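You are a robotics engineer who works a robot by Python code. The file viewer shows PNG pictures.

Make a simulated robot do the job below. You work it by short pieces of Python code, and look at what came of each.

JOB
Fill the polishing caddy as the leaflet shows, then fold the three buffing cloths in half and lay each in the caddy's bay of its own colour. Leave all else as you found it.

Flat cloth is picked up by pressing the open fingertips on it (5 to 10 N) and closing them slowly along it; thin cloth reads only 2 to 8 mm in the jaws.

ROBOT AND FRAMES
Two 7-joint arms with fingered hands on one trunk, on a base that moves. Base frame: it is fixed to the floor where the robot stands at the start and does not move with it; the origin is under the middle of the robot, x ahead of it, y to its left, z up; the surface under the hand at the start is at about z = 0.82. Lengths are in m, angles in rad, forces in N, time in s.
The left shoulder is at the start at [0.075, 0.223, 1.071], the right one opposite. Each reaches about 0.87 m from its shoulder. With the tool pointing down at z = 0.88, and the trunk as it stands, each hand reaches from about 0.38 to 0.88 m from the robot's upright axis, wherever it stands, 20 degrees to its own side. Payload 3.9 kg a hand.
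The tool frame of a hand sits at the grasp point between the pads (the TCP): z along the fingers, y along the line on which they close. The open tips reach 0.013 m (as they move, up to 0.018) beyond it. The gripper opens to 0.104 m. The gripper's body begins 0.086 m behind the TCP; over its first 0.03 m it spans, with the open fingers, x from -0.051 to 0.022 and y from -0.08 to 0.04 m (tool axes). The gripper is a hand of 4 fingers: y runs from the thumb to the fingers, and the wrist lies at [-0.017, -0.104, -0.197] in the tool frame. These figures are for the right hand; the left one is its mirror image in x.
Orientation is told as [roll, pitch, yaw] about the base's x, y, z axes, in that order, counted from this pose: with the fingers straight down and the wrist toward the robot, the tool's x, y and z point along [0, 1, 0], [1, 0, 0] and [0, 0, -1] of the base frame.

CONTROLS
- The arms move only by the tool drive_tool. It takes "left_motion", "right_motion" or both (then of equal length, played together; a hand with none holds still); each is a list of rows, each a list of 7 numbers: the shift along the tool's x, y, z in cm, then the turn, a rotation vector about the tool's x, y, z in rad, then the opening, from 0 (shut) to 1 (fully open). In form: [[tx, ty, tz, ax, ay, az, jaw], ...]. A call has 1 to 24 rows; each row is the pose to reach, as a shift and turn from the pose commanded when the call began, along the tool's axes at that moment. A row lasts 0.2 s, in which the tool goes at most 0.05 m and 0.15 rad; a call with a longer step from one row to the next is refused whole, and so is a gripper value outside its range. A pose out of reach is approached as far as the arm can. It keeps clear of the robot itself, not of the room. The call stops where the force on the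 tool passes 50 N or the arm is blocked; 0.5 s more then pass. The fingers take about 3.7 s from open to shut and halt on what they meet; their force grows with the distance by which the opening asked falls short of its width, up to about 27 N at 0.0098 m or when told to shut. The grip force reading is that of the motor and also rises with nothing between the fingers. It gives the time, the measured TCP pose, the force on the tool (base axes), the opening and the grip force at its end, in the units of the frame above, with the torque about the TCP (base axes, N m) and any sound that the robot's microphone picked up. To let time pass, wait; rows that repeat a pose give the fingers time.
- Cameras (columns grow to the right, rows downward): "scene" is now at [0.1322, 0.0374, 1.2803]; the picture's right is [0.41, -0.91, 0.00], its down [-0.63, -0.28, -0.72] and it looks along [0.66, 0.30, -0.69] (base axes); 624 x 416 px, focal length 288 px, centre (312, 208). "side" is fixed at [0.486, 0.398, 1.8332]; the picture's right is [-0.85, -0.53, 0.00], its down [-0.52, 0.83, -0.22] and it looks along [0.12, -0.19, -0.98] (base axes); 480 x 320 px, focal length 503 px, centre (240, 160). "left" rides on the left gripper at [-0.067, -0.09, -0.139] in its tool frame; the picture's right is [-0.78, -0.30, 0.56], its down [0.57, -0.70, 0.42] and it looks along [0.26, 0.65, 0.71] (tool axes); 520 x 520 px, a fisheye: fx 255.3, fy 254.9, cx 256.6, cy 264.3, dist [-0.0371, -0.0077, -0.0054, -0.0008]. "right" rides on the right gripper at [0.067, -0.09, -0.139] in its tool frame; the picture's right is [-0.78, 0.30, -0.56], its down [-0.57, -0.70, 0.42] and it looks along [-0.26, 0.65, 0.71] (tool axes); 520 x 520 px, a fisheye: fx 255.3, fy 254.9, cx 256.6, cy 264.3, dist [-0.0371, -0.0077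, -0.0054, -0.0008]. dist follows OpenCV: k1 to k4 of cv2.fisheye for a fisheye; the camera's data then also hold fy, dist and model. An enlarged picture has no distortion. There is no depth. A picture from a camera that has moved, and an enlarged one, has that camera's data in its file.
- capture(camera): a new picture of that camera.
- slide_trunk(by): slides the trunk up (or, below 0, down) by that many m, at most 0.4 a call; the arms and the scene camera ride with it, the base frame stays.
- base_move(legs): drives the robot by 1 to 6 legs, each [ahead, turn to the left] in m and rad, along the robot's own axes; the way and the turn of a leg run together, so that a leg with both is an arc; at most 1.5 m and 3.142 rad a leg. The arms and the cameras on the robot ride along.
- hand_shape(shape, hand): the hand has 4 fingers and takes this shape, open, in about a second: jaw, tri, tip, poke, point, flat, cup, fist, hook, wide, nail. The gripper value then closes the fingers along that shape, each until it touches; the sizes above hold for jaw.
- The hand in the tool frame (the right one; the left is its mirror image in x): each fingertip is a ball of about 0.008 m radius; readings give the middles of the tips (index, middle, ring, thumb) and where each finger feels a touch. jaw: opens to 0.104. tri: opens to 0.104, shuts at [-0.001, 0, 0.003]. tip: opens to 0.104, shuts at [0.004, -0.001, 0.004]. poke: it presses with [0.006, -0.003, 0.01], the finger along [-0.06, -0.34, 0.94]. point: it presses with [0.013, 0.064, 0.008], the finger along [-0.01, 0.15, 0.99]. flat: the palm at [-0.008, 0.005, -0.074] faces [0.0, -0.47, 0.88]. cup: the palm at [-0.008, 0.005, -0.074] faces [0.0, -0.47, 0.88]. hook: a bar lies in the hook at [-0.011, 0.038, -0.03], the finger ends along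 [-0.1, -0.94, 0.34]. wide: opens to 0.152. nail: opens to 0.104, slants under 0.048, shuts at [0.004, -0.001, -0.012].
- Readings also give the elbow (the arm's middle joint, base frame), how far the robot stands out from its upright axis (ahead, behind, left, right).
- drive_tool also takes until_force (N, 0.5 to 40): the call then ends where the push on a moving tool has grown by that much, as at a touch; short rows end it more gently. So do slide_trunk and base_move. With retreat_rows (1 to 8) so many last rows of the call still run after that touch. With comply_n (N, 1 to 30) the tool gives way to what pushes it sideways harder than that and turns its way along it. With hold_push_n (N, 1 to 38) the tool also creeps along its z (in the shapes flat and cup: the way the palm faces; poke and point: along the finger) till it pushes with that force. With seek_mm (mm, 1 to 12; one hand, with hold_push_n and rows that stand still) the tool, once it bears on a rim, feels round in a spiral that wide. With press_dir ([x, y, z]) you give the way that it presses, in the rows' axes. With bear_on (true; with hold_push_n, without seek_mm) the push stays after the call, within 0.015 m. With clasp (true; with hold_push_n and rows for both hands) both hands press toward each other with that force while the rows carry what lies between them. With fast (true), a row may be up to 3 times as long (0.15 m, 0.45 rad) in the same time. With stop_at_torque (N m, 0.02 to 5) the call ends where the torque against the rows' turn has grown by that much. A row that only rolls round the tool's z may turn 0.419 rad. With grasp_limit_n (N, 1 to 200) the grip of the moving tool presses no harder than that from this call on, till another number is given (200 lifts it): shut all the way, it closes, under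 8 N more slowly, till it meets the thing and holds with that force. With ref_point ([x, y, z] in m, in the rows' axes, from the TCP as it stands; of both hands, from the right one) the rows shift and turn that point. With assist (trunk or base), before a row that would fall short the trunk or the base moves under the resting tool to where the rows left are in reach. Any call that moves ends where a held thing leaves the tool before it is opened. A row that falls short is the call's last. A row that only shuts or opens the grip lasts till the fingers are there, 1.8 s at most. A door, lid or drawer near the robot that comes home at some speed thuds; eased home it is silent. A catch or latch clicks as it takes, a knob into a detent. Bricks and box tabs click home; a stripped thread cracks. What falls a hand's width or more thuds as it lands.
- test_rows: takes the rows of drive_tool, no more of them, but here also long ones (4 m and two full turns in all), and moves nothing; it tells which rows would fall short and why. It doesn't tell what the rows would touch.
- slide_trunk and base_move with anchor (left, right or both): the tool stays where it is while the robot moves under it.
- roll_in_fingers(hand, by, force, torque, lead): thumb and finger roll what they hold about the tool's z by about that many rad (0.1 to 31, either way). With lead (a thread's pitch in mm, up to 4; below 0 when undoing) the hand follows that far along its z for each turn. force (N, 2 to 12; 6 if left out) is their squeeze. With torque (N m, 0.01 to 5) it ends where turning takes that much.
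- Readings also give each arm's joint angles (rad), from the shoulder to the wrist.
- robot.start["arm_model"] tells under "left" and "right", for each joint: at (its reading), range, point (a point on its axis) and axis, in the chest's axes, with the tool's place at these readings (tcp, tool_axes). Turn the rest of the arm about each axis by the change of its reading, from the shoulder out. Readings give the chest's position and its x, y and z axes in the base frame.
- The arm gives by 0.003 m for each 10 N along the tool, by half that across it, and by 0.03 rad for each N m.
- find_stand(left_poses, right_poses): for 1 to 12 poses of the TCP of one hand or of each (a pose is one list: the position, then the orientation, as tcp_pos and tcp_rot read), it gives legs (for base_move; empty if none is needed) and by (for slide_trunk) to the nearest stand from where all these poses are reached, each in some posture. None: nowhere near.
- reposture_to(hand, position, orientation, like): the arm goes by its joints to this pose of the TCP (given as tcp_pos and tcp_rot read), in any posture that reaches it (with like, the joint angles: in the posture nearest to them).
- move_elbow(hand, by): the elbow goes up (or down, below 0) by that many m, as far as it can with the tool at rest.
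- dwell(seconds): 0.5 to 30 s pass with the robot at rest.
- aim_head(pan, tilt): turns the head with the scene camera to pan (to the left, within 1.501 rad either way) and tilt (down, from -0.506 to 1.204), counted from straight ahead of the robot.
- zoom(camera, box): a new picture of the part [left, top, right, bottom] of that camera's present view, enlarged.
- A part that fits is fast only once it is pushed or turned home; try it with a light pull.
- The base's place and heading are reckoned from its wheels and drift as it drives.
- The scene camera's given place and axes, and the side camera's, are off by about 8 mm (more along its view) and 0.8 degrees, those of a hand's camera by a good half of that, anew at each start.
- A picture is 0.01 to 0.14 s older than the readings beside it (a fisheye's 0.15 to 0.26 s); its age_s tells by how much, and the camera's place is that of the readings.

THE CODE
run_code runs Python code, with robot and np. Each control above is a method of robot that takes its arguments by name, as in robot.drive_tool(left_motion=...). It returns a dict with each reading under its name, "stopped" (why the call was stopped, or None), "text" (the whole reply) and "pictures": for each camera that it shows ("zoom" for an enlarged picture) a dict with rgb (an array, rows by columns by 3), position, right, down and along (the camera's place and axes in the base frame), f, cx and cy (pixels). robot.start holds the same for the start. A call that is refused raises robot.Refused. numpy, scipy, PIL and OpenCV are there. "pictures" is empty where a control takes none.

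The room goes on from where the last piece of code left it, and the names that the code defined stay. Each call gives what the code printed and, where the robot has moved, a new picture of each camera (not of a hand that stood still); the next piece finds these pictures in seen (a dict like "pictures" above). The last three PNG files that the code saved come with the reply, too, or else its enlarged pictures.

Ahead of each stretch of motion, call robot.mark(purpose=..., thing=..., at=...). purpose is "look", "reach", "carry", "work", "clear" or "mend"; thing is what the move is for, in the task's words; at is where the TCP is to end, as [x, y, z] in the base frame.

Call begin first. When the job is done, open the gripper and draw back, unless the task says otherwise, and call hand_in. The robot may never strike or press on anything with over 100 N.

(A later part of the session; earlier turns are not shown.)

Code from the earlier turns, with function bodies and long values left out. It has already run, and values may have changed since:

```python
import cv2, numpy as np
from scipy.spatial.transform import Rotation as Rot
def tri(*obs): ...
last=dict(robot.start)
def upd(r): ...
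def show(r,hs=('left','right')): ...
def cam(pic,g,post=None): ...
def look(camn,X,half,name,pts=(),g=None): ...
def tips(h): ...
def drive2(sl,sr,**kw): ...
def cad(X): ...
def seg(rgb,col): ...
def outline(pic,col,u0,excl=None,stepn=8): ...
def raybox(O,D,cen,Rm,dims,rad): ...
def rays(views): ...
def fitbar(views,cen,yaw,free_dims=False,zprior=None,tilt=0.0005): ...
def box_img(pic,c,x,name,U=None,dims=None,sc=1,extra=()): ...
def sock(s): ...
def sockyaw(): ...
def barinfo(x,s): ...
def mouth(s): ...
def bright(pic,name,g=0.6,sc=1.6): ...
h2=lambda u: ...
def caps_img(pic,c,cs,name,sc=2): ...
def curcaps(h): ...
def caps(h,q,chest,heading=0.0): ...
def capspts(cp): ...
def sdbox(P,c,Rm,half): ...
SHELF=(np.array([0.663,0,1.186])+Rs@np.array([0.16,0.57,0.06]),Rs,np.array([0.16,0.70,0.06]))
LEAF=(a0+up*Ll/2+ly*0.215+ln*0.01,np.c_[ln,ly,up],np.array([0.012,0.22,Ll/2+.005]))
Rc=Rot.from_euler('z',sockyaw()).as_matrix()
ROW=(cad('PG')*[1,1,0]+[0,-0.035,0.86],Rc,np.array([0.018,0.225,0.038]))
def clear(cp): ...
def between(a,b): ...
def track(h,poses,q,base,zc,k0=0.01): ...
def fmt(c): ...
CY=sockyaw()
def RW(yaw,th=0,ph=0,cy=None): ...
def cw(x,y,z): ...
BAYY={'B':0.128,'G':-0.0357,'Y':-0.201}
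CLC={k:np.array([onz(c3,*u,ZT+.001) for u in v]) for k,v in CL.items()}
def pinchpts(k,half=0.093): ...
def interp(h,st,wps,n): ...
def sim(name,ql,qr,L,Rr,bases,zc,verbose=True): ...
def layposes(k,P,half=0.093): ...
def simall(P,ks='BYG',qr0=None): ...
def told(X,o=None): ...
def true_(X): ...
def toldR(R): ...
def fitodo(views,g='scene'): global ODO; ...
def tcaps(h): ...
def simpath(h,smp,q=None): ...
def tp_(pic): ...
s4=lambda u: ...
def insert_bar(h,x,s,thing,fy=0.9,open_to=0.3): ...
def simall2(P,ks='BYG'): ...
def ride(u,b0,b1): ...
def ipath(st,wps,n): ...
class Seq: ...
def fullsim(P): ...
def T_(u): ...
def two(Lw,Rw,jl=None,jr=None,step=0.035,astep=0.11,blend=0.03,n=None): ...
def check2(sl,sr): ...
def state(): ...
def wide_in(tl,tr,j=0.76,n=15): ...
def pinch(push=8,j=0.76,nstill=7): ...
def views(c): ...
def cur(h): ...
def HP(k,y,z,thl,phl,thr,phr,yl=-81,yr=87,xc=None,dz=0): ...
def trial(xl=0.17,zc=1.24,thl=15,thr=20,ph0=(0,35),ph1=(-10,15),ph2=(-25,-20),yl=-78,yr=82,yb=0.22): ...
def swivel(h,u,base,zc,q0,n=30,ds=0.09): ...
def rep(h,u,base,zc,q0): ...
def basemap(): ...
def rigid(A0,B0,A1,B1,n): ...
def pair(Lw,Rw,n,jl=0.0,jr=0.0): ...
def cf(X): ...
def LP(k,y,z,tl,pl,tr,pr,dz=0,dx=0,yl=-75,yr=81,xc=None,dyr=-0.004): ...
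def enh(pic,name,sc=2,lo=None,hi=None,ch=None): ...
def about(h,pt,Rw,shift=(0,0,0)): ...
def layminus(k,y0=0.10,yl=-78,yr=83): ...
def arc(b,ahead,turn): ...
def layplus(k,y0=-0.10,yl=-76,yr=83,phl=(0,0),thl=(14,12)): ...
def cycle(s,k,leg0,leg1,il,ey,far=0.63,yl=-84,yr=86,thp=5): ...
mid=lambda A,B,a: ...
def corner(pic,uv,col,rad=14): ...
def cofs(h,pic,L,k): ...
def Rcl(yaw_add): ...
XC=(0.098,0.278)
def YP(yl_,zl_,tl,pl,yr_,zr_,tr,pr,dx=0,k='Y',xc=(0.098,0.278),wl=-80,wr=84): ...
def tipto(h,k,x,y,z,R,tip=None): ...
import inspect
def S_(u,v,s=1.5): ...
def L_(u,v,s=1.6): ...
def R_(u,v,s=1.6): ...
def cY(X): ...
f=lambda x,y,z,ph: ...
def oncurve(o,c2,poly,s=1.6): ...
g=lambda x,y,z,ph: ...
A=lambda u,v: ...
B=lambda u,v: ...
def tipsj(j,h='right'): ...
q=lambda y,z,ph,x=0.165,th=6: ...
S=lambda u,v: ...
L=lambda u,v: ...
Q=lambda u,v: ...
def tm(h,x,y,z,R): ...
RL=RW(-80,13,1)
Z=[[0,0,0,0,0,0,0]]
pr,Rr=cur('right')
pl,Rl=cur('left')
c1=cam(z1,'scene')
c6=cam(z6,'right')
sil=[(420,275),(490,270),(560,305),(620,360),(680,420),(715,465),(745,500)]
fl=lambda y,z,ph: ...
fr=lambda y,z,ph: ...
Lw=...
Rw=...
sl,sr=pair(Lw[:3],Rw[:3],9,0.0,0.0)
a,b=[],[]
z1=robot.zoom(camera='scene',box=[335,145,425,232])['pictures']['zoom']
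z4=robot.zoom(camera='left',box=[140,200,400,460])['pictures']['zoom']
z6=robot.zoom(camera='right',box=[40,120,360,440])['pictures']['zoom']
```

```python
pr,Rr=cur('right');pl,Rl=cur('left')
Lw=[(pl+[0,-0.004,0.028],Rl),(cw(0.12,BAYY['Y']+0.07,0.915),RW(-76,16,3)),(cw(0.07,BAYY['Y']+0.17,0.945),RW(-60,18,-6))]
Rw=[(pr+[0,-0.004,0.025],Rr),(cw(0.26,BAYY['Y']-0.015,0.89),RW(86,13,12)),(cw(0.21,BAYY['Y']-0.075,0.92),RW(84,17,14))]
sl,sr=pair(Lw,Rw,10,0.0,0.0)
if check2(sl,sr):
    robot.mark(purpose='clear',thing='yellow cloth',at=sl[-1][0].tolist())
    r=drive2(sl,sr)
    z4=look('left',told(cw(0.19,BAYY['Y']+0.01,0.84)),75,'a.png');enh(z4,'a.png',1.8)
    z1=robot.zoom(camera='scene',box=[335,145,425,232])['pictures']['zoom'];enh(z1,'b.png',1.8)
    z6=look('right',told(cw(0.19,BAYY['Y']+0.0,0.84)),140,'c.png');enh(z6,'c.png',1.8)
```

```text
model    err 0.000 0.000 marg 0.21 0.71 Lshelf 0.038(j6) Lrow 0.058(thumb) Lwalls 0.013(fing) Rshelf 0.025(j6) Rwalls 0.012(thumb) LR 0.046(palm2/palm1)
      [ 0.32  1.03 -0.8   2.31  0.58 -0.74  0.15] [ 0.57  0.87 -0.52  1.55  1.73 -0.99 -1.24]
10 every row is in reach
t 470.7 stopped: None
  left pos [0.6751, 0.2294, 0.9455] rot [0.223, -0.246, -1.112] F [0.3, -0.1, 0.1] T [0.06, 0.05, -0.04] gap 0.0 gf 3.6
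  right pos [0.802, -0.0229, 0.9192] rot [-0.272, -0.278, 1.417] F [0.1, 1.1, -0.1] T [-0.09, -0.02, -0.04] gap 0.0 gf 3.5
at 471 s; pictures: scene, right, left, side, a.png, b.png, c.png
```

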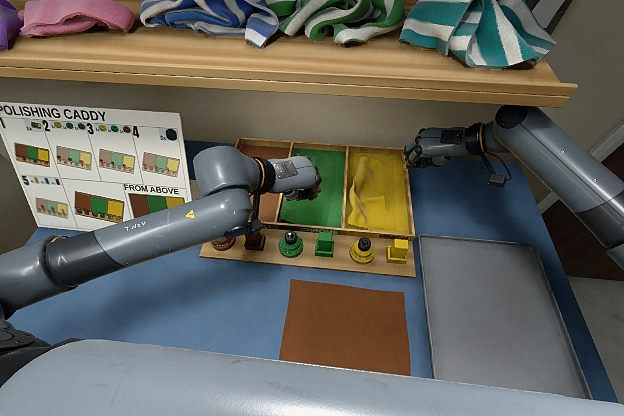

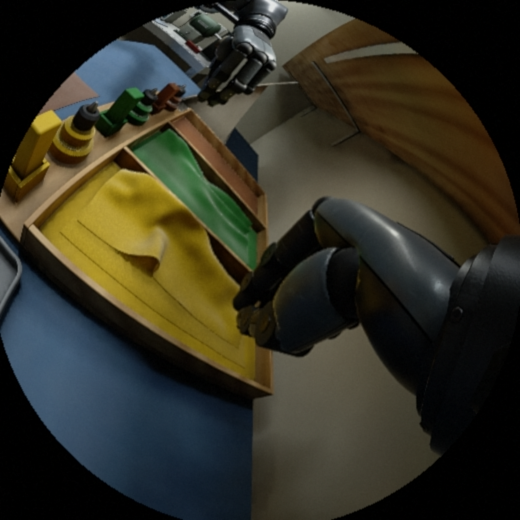

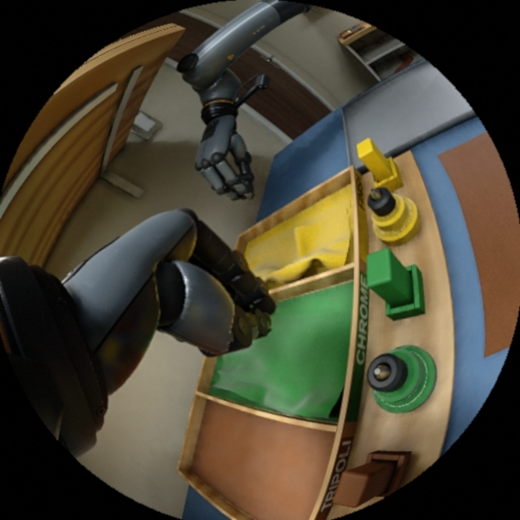

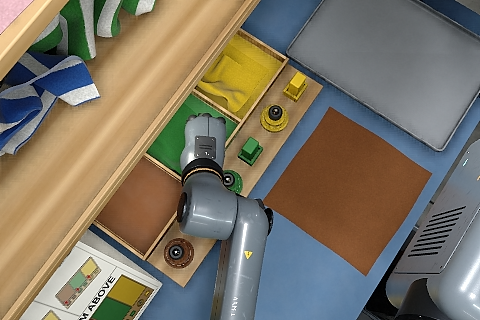

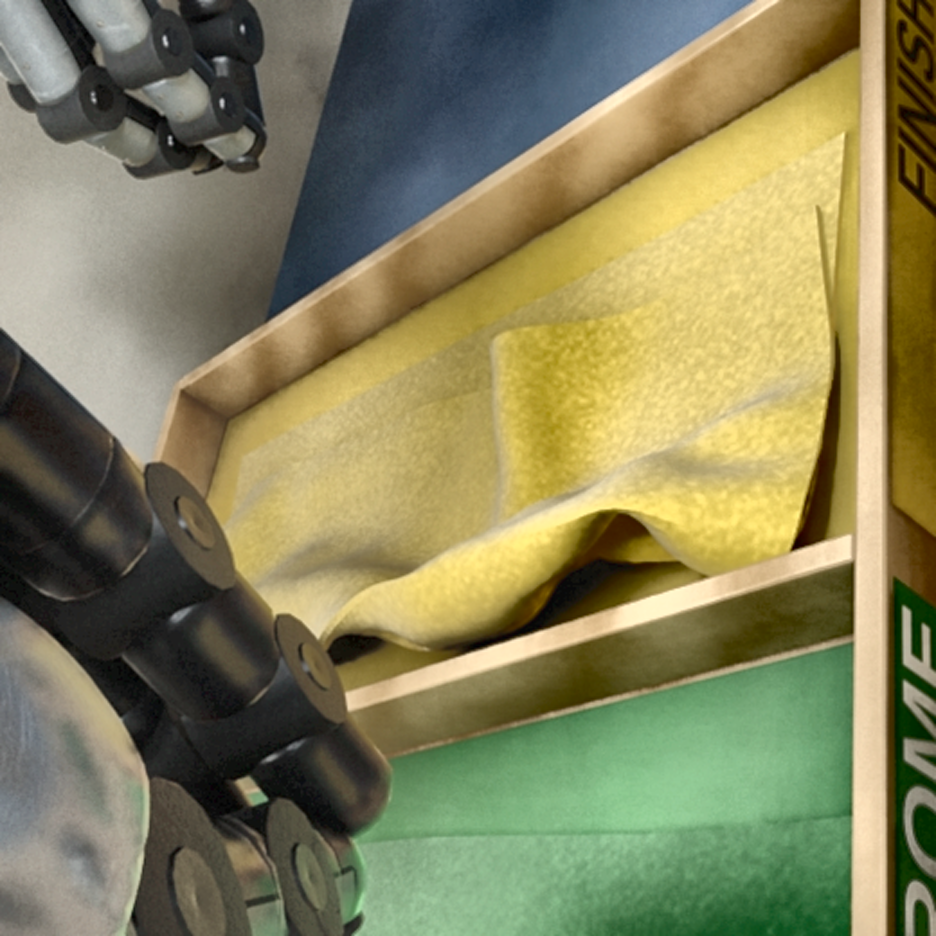

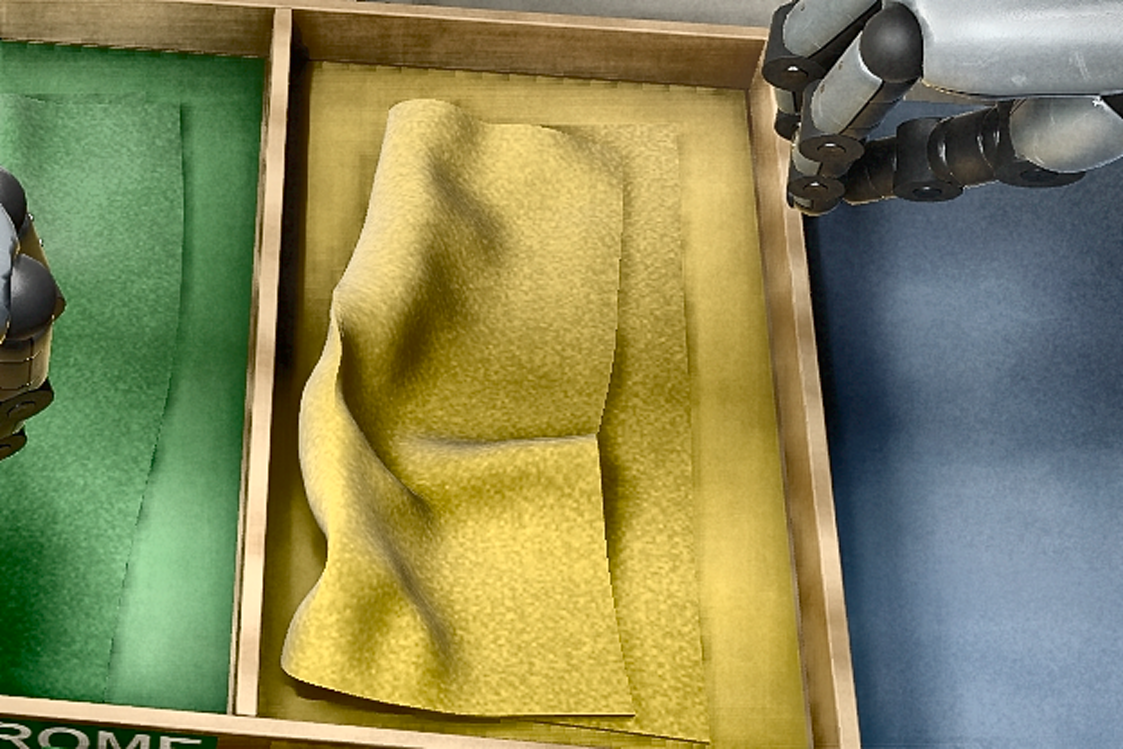

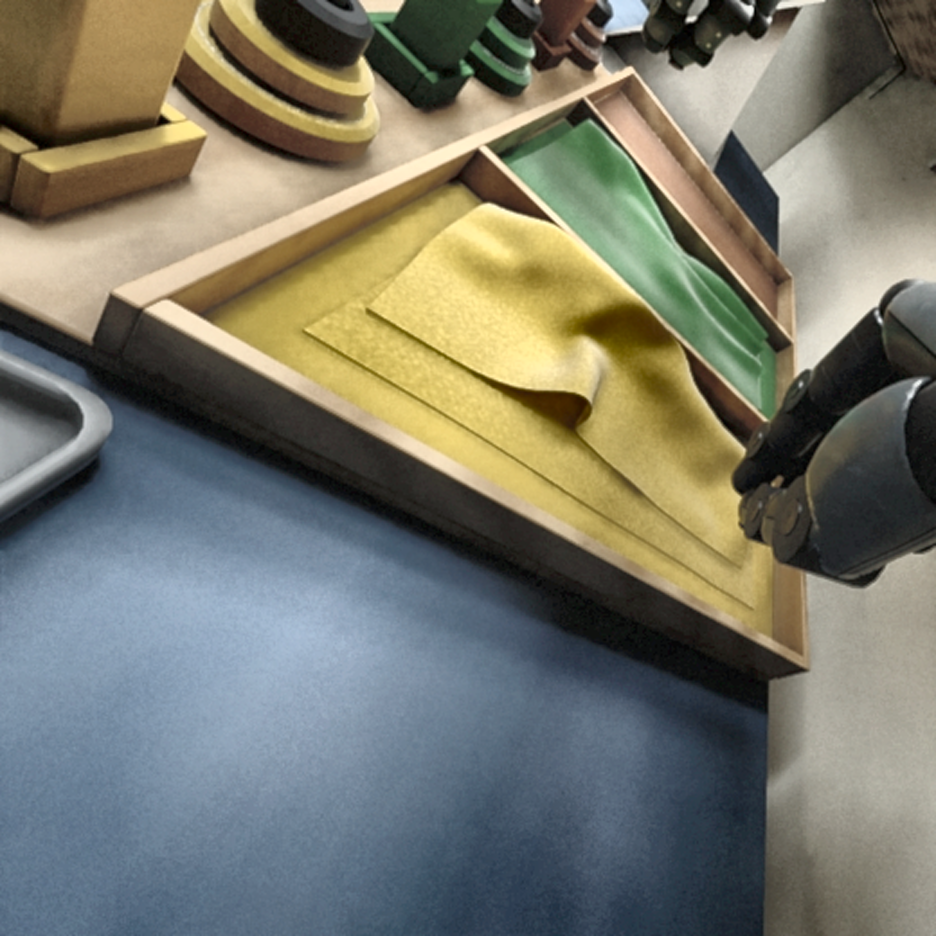

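```python
c1=cam(z1,'scene');c4=cam(z4,'left');c6=cam(z6,'right')
S=lambda u,v:(c1,u/1.8,v/1.8);L=lambda u,v:(c4,u/1.8,v/1.8);Q=lambda u,v:(c6,u/1.8,v/1.8)
for nm,o in dict(topNear=(S(635,715),L(817,206),Q(366,309)),botNear=(L(845,132),Q(303,331)),wave=(S(598,434),L(497,335),Q(591,400)),botFar=(S(678,127),Q(752,608)),topFar=(S(623,165),Q(738,565))).items():
    X,res=tri(*o);print(nm,cY(X),res)
sil=[(480,205),(545,222),(600,265),(650,305),(685,350),(697,395),(740,440)]
for uv in [(320,620),(330,540),(335,450),(342,380),(340,320),(365,240),(400,130)]:
    print(uv,oncurve(S(*uv),c6,sil,1.8))
```

```text
topNear [ 0.0744 -0.0281  0.8347] [0.0009 0.0022 0.0028]
botNear [ 0.0687 -0.0505  0.8334] [0.0023 0.0023]
wave [ 0.1579 -0.0164  0.8547] [0.0013 0.0009 0.0021]
botFar [ 0.312  -0.0521  0.8295] [0.002 0.002]
topFar [ 0.2922 -0.0328  0.8315] [0.0007 0.0007]
(320, 620) (array([0.0855, 0.0643, 0.8535]), np.float64(0.0))
(330, 540) (array([0.1082, 0.0629, 0.861 ]), np.float64(0.0))
(335, 450) (array([0.138 , 0.0626, 0.8645]), np.float64(0.1))
(342, 380) (array([0.1628, 0.0615, 0.8665]), np.float64(0.1))
(340, 320) (array([0.1903, 0.0622, 0.8615]), np.float64(0.0))
(365, 240) (array([0.2387, 0.0537, 0.845 ]), np.float64(0.0))
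(400, 130) (array([0.2759, 0.0446, 0.858 ]), np.float64(11.6))
at 471 s; pictures: none, as the robot has not moved
```

```python
RL=RW(-80,13,0);RRr=RW(86,11,-3)
Lw=[tm('left',0.095,0.06,0.925,RW(-68,16,-3)),tm('left',0.112,-0.008,0.882,RL),tm('left',0.113,-0.011,0.853,RL),tm('left',0.113,-0.011,0.839,RL)]
Rw=[tm('right',0.235,-0.05,0.9,RW(85,14,6)),tm('right',0.256,-0.026,0.872,RRr),tm('right',0.258,-0.0235,0.853,RRr),tm('right',0.258,-0.0235,0.8382,RRr)]
sl,sr=pair(Lw,Rw,13,0.0,0.0)
if check2(sl,sr):
    robot.mark(purpose='work',thing='yellow cloth',at=sl[-1][0].tolist())
    r=drive2(sl,sr)
    r=upd(robot.drive_tool(left_motion=Z*5,right_motion=Z*5,hold_push_n=1.8));show(r)
    print(cY(tips('left')[0]),cY(tips('right')[0]))
    z4=robot.zoom(camera='left',box=[140,200,400,460])['pictures']['zoom'];enh(z4,'b.png',1.4)
    z6=robot.zoom(camera='right',box=[100,180,340,420])['pictures']['zoom'];enh(z6,'c.png',1.4)
```

```text
model    err 0.000 0.000 marg 0.22 0.94 Lshelf 0.048(j6) Lrow 0.043(cam) Lwalls 0.004(fing) Rshelf 0.024(j6) Rwalls 0.001(fing)
      [ 0.81  0.44 -1.18  1.61  0.8  -0.79 -0.18] [ 0.92  0.57 -0.86  1.05  1.52 -1.02 -1.21]
13 every row is in reach
t 473.8 stopped: None
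  left pos [0.7155, 0.0492, 0.8432] rot [0.22, -0.035, -1.452] F [0.4, 0.1, 0.7] T [0.02, 0.01, -0.02] gap 0.0 gf 21.2
  right pos [0.86, 0.0238, 0.844] rot [-0.201, 0.033, 1.447] F [0.3, 0.1, 0.8] T [-0.07, 0.04, 0.02] gap 0.0 gf 2.6
t 475.3 stopped: None
  left pos [0.7154, 0.0491, 0.8427] rot [0.22, -0.037, -1.452] F [0.3, 0.3, 2.8] T [0.01, 0.07, -0.05] gap 0.0 gf 26.7
  right pos [0.8599, 0.0231, 0.8426] rot [-0.201, 0.033, 1.447] F [0.2, -0.1, 1.3] T [-0.08, 0.02, 0.01] gap 0.0 gf 27.2
[ 0.1132 -0.0118  0.8373] [ 0.259  -0.022   0.8366]
at 476 s; pictures: scene, right, left, side, b.png, c.png
```

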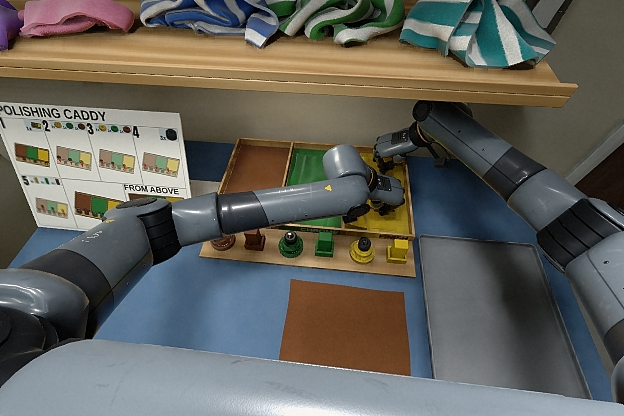

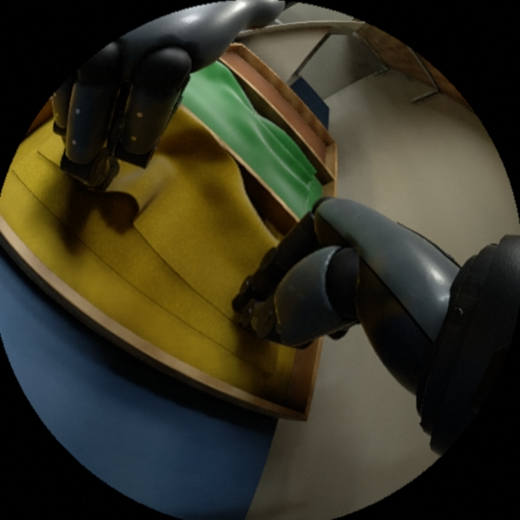

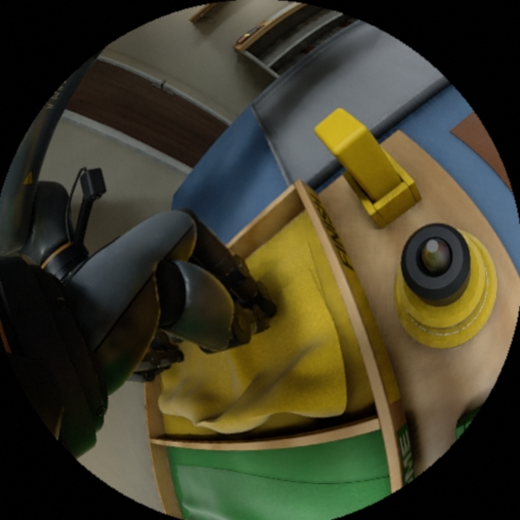

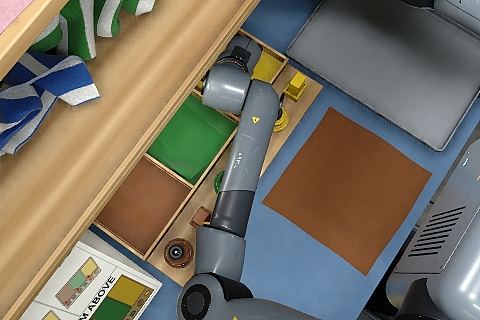

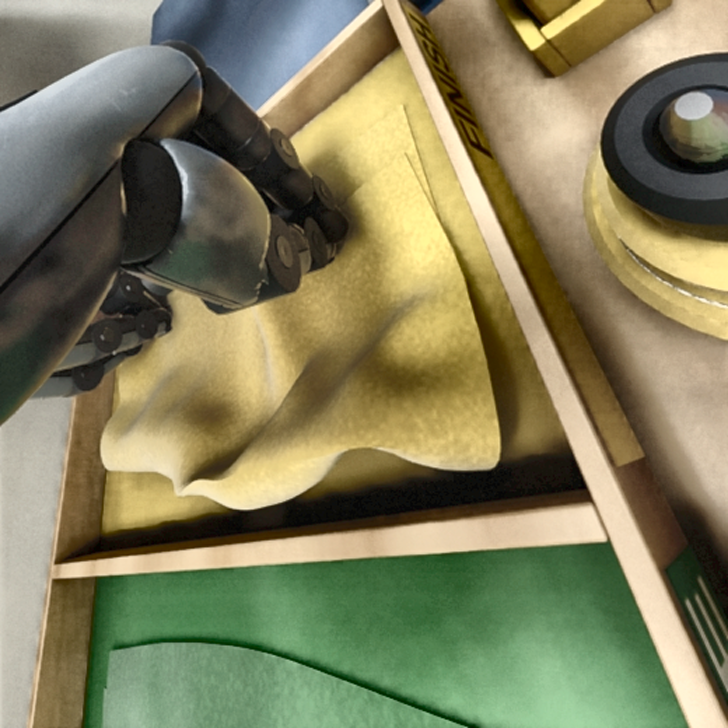

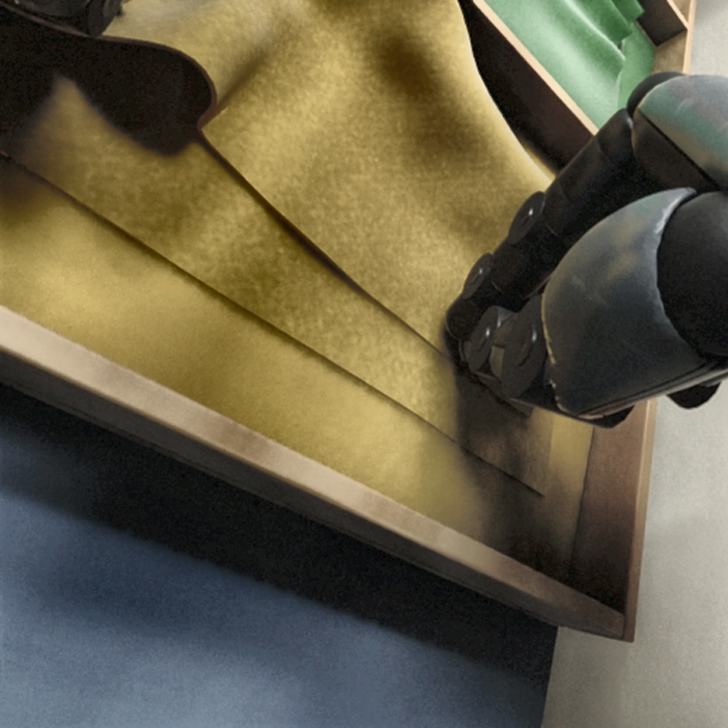

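```python
pr,Rr=cur('right');pl,Rl=cur('left')
sl,sr=pair([(pl+Rc@np.array([-0.007,-0.018,0.0002]),Rl)],[(pr+Rc@np.array([0.023,-0.015,0]),Rr)],8,0,0)
r=drive2(sl,sr,hold_push_n=1.8)
print(cY(tips('left')[0]),cY(tips('right')[0]))
z4=robot.zoom(camera='left',box=[140,200,400,460])['pictures']['zoom'];enh(z4,'b.png',1.6)
z6=robot.zoom(camera='right',box=[20,90,340,410])['pictures']['zoom'];enh(z6,'c.png',1.6)
```

```text
t 479.7 stopped: None
  left pos [0.7081, 0.0318, 0.8432] rot [0.221, -0.037, -1.452] F [1.5, 1.3, 2.9] T [0.04, 0.04, -0.03] gap 0.0 gf 27.1
  right pos [0.8818, 0.0075, 0.8437] rot [-0.201, 0.033, 1.447] F [-1.0, 0.8, 1.5] T [-0.09, 0.04, 0.0] gap 0.0 gf 27.2
[ 0.1073 -0.0281  0.8373] [ 0.2817 -0.0365  0.8377]
at 481 s; pictures: scene, right, left, side, b.png, c.png
```

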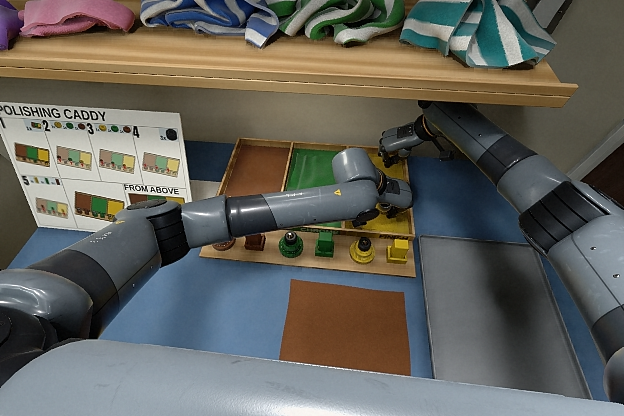

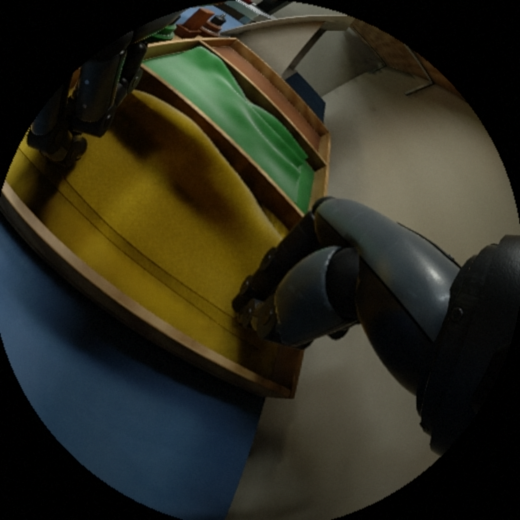

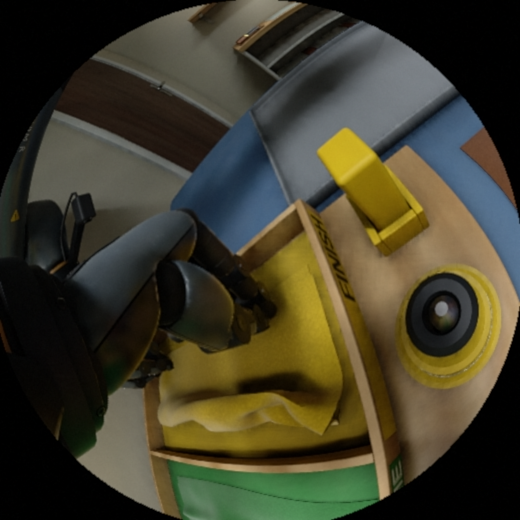

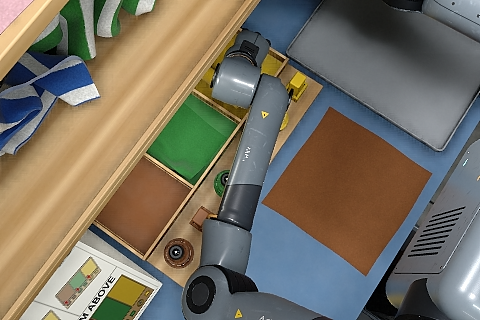

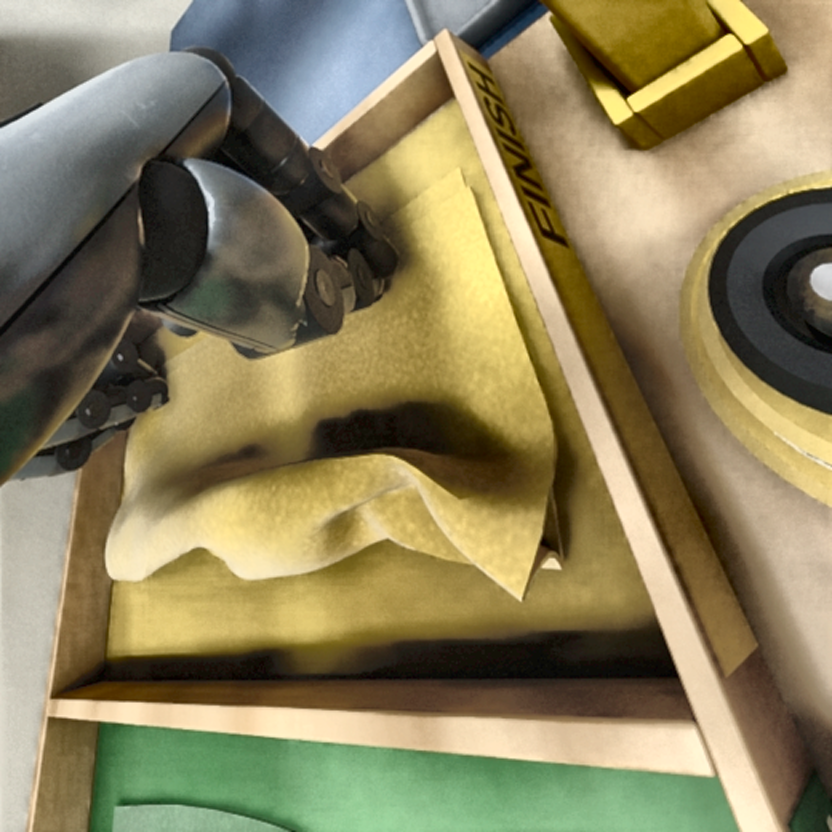

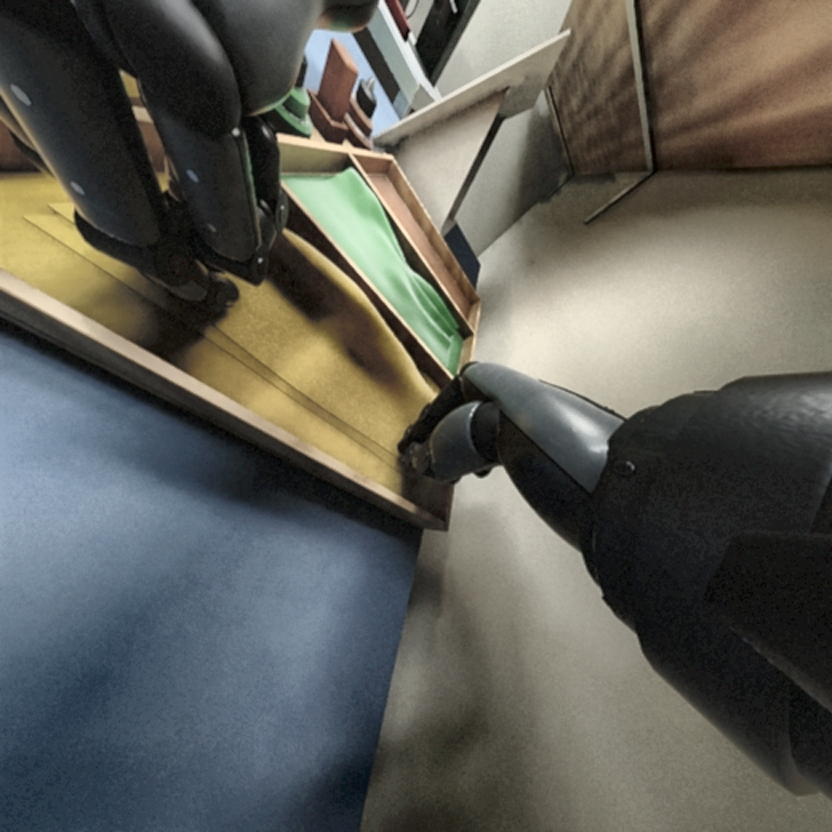

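```python
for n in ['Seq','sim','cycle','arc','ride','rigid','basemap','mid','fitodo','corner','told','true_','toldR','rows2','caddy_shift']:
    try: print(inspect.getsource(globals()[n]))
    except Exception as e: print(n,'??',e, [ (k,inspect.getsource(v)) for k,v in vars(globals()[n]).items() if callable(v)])
print(CLC['B'],CY,XC,LEAF,SHELF,ROW,basemap(),last['robot x, y, heading'])
```

```text
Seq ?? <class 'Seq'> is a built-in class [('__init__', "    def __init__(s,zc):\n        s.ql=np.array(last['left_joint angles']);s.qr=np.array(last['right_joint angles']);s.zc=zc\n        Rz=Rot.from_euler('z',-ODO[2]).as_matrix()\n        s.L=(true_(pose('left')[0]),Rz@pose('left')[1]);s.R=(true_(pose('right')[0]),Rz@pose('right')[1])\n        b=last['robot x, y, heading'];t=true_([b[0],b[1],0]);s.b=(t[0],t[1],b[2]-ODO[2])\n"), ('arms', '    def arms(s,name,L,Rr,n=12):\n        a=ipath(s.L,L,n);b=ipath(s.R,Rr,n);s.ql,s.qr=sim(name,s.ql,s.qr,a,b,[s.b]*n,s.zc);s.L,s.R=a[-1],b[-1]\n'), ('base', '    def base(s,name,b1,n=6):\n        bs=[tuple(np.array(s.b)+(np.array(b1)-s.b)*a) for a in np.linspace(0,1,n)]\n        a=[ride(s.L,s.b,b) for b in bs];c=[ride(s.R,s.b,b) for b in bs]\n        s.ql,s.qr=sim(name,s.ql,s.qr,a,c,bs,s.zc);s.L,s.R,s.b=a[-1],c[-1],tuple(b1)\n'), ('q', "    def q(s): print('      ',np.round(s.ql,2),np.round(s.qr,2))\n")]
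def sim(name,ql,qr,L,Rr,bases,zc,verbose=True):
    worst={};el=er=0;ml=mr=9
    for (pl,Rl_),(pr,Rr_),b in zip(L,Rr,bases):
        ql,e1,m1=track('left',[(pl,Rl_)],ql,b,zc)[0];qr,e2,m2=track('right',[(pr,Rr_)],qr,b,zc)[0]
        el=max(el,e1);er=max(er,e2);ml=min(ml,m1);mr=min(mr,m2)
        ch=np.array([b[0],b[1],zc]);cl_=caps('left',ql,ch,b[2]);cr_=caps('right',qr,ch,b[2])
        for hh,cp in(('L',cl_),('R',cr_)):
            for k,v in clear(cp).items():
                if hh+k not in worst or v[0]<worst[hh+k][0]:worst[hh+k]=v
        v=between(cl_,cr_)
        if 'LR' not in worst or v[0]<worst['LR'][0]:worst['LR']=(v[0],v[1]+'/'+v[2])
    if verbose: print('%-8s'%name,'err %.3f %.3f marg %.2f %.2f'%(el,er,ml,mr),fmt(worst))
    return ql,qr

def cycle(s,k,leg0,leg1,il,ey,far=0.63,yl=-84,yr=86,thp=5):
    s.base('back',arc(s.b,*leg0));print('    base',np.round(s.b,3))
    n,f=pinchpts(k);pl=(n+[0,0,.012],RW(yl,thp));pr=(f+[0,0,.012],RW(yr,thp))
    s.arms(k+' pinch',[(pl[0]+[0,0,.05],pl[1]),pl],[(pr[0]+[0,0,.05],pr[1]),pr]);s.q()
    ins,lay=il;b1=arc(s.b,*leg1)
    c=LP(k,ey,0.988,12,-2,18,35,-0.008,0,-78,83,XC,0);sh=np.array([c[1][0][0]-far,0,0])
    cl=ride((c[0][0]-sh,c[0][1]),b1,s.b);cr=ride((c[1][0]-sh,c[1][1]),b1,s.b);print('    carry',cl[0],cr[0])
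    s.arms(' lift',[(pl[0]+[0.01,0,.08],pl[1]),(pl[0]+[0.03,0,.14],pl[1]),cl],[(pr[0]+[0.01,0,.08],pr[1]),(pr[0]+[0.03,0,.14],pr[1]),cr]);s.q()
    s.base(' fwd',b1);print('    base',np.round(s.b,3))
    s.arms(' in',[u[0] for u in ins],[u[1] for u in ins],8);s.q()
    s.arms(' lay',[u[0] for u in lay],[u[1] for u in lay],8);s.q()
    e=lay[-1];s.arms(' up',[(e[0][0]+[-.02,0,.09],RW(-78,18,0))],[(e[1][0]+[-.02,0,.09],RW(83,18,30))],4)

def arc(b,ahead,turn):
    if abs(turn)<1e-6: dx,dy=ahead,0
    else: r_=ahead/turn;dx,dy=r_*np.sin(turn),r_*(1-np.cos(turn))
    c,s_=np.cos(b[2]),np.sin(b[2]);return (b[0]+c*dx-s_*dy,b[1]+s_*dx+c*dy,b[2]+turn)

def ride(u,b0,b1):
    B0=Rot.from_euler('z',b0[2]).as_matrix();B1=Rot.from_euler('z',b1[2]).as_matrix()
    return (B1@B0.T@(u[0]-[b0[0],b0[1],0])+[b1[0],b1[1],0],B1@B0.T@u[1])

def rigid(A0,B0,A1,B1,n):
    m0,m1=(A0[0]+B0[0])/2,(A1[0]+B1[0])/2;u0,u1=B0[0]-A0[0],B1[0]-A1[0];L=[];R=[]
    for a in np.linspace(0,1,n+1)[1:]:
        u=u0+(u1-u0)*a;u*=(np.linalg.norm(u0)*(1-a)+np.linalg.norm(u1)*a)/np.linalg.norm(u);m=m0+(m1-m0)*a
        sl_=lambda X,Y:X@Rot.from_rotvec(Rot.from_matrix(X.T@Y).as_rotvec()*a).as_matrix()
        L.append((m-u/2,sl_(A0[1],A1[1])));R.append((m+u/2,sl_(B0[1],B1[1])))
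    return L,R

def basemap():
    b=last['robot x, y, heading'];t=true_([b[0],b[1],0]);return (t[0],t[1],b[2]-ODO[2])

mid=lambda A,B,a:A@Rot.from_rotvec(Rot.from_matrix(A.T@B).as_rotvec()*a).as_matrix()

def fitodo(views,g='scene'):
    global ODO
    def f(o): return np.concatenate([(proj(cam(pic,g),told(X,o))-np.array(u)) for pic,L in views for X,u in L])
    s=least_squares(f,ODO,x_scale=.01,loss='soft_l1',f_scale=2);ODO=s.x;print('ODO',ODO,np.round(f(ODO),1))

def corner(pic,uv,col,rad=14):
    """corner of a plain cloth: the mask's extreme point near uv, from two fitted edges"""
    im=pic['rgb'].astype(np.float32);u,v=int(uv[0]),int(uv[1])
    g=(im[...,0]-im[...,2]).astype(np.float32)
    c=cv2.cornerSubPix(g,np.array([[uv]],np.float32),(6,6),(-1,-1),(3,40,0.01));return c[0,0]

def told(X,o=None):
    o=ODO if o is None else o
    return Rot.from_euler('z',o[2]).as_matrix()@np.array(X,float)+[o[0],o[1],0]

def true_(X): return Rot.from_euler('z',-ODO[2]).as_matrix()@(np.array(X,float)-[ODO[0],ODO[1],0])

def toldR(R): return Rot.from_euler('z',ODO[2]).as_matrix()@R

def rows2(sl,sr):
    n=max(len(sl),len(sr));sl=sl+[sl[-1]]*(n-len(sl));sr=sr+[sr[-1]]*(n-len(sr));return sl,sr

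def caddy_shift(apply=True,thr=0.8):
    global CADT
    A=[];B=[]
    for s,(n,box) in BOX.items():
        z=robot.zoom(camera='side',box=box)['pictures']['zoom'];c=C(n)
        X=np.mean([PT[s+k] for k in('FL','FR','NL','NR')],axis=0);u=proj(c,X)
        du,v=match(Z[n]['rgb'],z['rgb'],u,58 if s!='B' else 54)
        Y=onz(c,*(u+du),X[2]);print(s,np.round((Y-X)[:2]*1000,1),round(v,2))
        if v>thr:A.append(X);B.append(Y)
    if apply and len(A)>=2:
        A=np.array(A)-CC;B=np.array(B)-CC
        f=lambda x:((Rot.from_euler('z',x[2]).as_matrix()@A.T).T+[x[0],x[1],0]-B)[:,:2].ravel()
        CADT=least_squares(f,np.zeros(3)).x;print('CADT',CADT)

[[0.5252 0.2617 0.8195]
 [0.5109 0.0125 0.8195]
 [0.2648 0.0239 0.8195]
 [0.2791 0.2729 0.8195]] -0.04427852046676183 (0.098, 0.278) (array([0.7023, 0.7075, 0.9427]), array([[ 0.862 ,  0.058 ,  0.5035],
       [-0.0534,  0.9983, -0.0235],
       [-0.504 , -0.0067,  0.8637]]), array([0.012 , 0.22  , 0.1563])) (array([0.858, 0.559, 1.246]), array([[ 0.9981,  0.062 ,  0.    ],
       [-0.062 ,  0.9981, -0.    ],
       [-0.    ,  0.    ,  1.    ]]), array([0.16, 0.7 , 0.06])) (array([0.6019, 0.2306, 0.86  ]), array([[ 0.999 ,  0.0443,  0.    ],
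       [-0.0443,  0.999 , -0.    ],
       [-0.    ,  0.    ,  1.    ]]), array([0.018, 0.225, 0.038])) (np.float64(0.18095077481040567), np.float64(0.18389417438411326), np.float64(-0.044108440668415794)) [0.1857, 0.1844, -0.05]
at 481 s; pictures: none, as the robot has not moved
```

```python
pr,Rr=cur('right');pl,Rl=cur('left')
Lw=[(pl+[0,0,0.03],Rl),(cw(0.085,BAYY['Y']+0.03,0.925),RW(-78,17,-3)),(cw(0.04,BAYY['Y']+0.13,0.955),RW(-72,16,-6))]
Rw=[(pr+[0,0,0.022],Rr),(cw(0.255,BAYY['Y']-0.05,0.89),RW(86,14,5)),(cw(0.17,BAYY['Y']-0.075,0.945),RW(84,18,18))]
sl,sr=pair(Lw,Rw,11,0.0,0.0)
sl=[(p,R,0.0 if i<3 else 0.53) for i,(p,R,j) in enumerate(sl)];sr=[(p,R,0.0 if i<4 else 0.53) for i,(p,R,j) in enumerate(sr)]
if check2(sl,sr):
    robot.mark(purpose='clear',thing='yellow cloth',at=sl[-1][0].tolist())
    r=drive2(sl,sr)
    z4=look('left',told(cw(0.19,BAYY['Y']+0.01,0.84)),85,'a.png');enh(z4,'a.png',1.8)
    z1=robot.zoom(camera='scene',box=[335,145,425,232])['pictures']['zoom'];enh(z1,'b.png',1.8)
    z6=look('right',told(cw(0.19,BAYY['Y']+0.0,0.84)),130,'c.png');enh(z6,'c.png',1.8)
print(r['text'][-1500:])
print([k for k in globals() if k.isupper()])
```

```text
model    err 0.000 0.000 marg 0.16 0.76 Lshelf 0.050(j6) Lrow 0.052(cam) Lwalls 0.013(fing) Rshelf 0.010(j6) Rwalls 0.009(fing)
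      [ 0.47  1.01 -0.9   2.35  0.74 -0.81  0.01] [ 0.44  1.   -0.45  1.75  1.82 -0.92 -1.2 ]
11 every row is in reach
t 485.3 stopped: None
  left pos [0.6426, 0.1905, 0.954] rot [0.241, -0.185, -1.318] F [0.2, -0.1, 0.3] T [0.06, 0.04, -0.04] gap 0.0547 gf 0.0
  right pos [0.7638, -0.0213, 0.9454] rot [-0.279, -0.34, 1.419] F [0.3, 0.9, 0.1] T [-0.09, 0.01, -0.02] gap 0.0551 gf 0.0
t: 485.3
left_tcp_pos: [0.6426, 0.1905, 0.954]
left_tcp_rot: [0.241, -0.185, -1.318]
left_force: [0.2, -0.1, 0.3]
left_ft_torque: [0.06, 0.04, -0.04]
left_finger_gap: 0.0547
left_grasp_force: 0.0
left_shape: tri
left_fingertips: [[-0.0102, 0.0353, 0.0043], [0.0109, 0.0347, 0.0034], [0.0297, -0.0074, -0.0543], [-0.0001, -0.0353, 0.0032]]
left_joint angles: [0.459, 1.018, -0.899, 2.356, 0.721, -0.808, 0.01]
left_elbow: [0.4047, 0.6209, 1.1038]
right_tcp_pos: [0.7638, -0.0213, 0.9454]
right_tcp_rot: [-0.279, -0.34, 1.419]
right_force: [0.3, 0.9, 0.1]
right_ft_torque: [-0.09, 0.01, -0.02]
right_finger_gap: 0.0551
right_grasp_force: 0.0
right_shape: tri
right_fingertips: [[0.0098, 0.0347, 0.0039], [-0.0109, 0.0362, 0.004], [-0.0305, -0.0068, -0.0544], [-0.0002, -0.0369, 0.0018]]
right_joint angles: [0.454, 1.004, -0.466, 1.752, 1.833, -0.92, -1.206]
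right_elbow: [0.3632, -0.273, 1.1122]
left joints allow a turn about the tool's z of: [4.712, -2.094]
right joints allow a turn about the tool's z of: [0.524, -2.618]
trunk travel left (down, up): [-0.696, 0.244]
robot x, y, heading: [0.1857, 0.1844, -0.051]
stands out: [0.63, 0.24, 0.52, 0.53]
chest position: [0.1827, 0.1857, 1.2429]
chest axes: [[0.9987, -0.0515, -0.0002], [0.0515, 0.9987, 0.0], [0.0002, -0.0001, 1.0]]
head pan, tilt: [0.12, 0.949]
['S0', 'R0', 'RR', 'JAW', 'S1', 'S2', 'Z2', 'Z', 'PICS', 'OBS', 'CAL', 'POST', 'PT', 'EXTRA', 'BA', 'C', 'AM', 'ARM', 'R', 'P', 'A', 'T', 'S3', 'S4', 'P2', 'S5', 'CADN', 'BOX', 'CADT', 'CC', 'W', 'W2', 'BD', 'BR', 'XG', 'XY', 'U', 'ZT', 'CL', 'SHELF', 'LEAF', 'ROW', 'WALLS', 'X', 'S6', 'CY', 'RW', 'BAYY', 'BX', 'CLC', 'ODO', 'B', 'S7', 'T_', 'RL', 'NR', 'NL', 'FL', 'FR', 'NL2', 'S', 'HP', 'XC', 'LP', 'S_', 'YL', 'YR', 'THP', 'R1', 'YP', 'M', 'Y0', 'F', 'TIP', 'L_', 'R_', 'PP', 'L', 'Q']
at 485 s; pictures: scene, right, left, side, a.png, b.png, c.png
```

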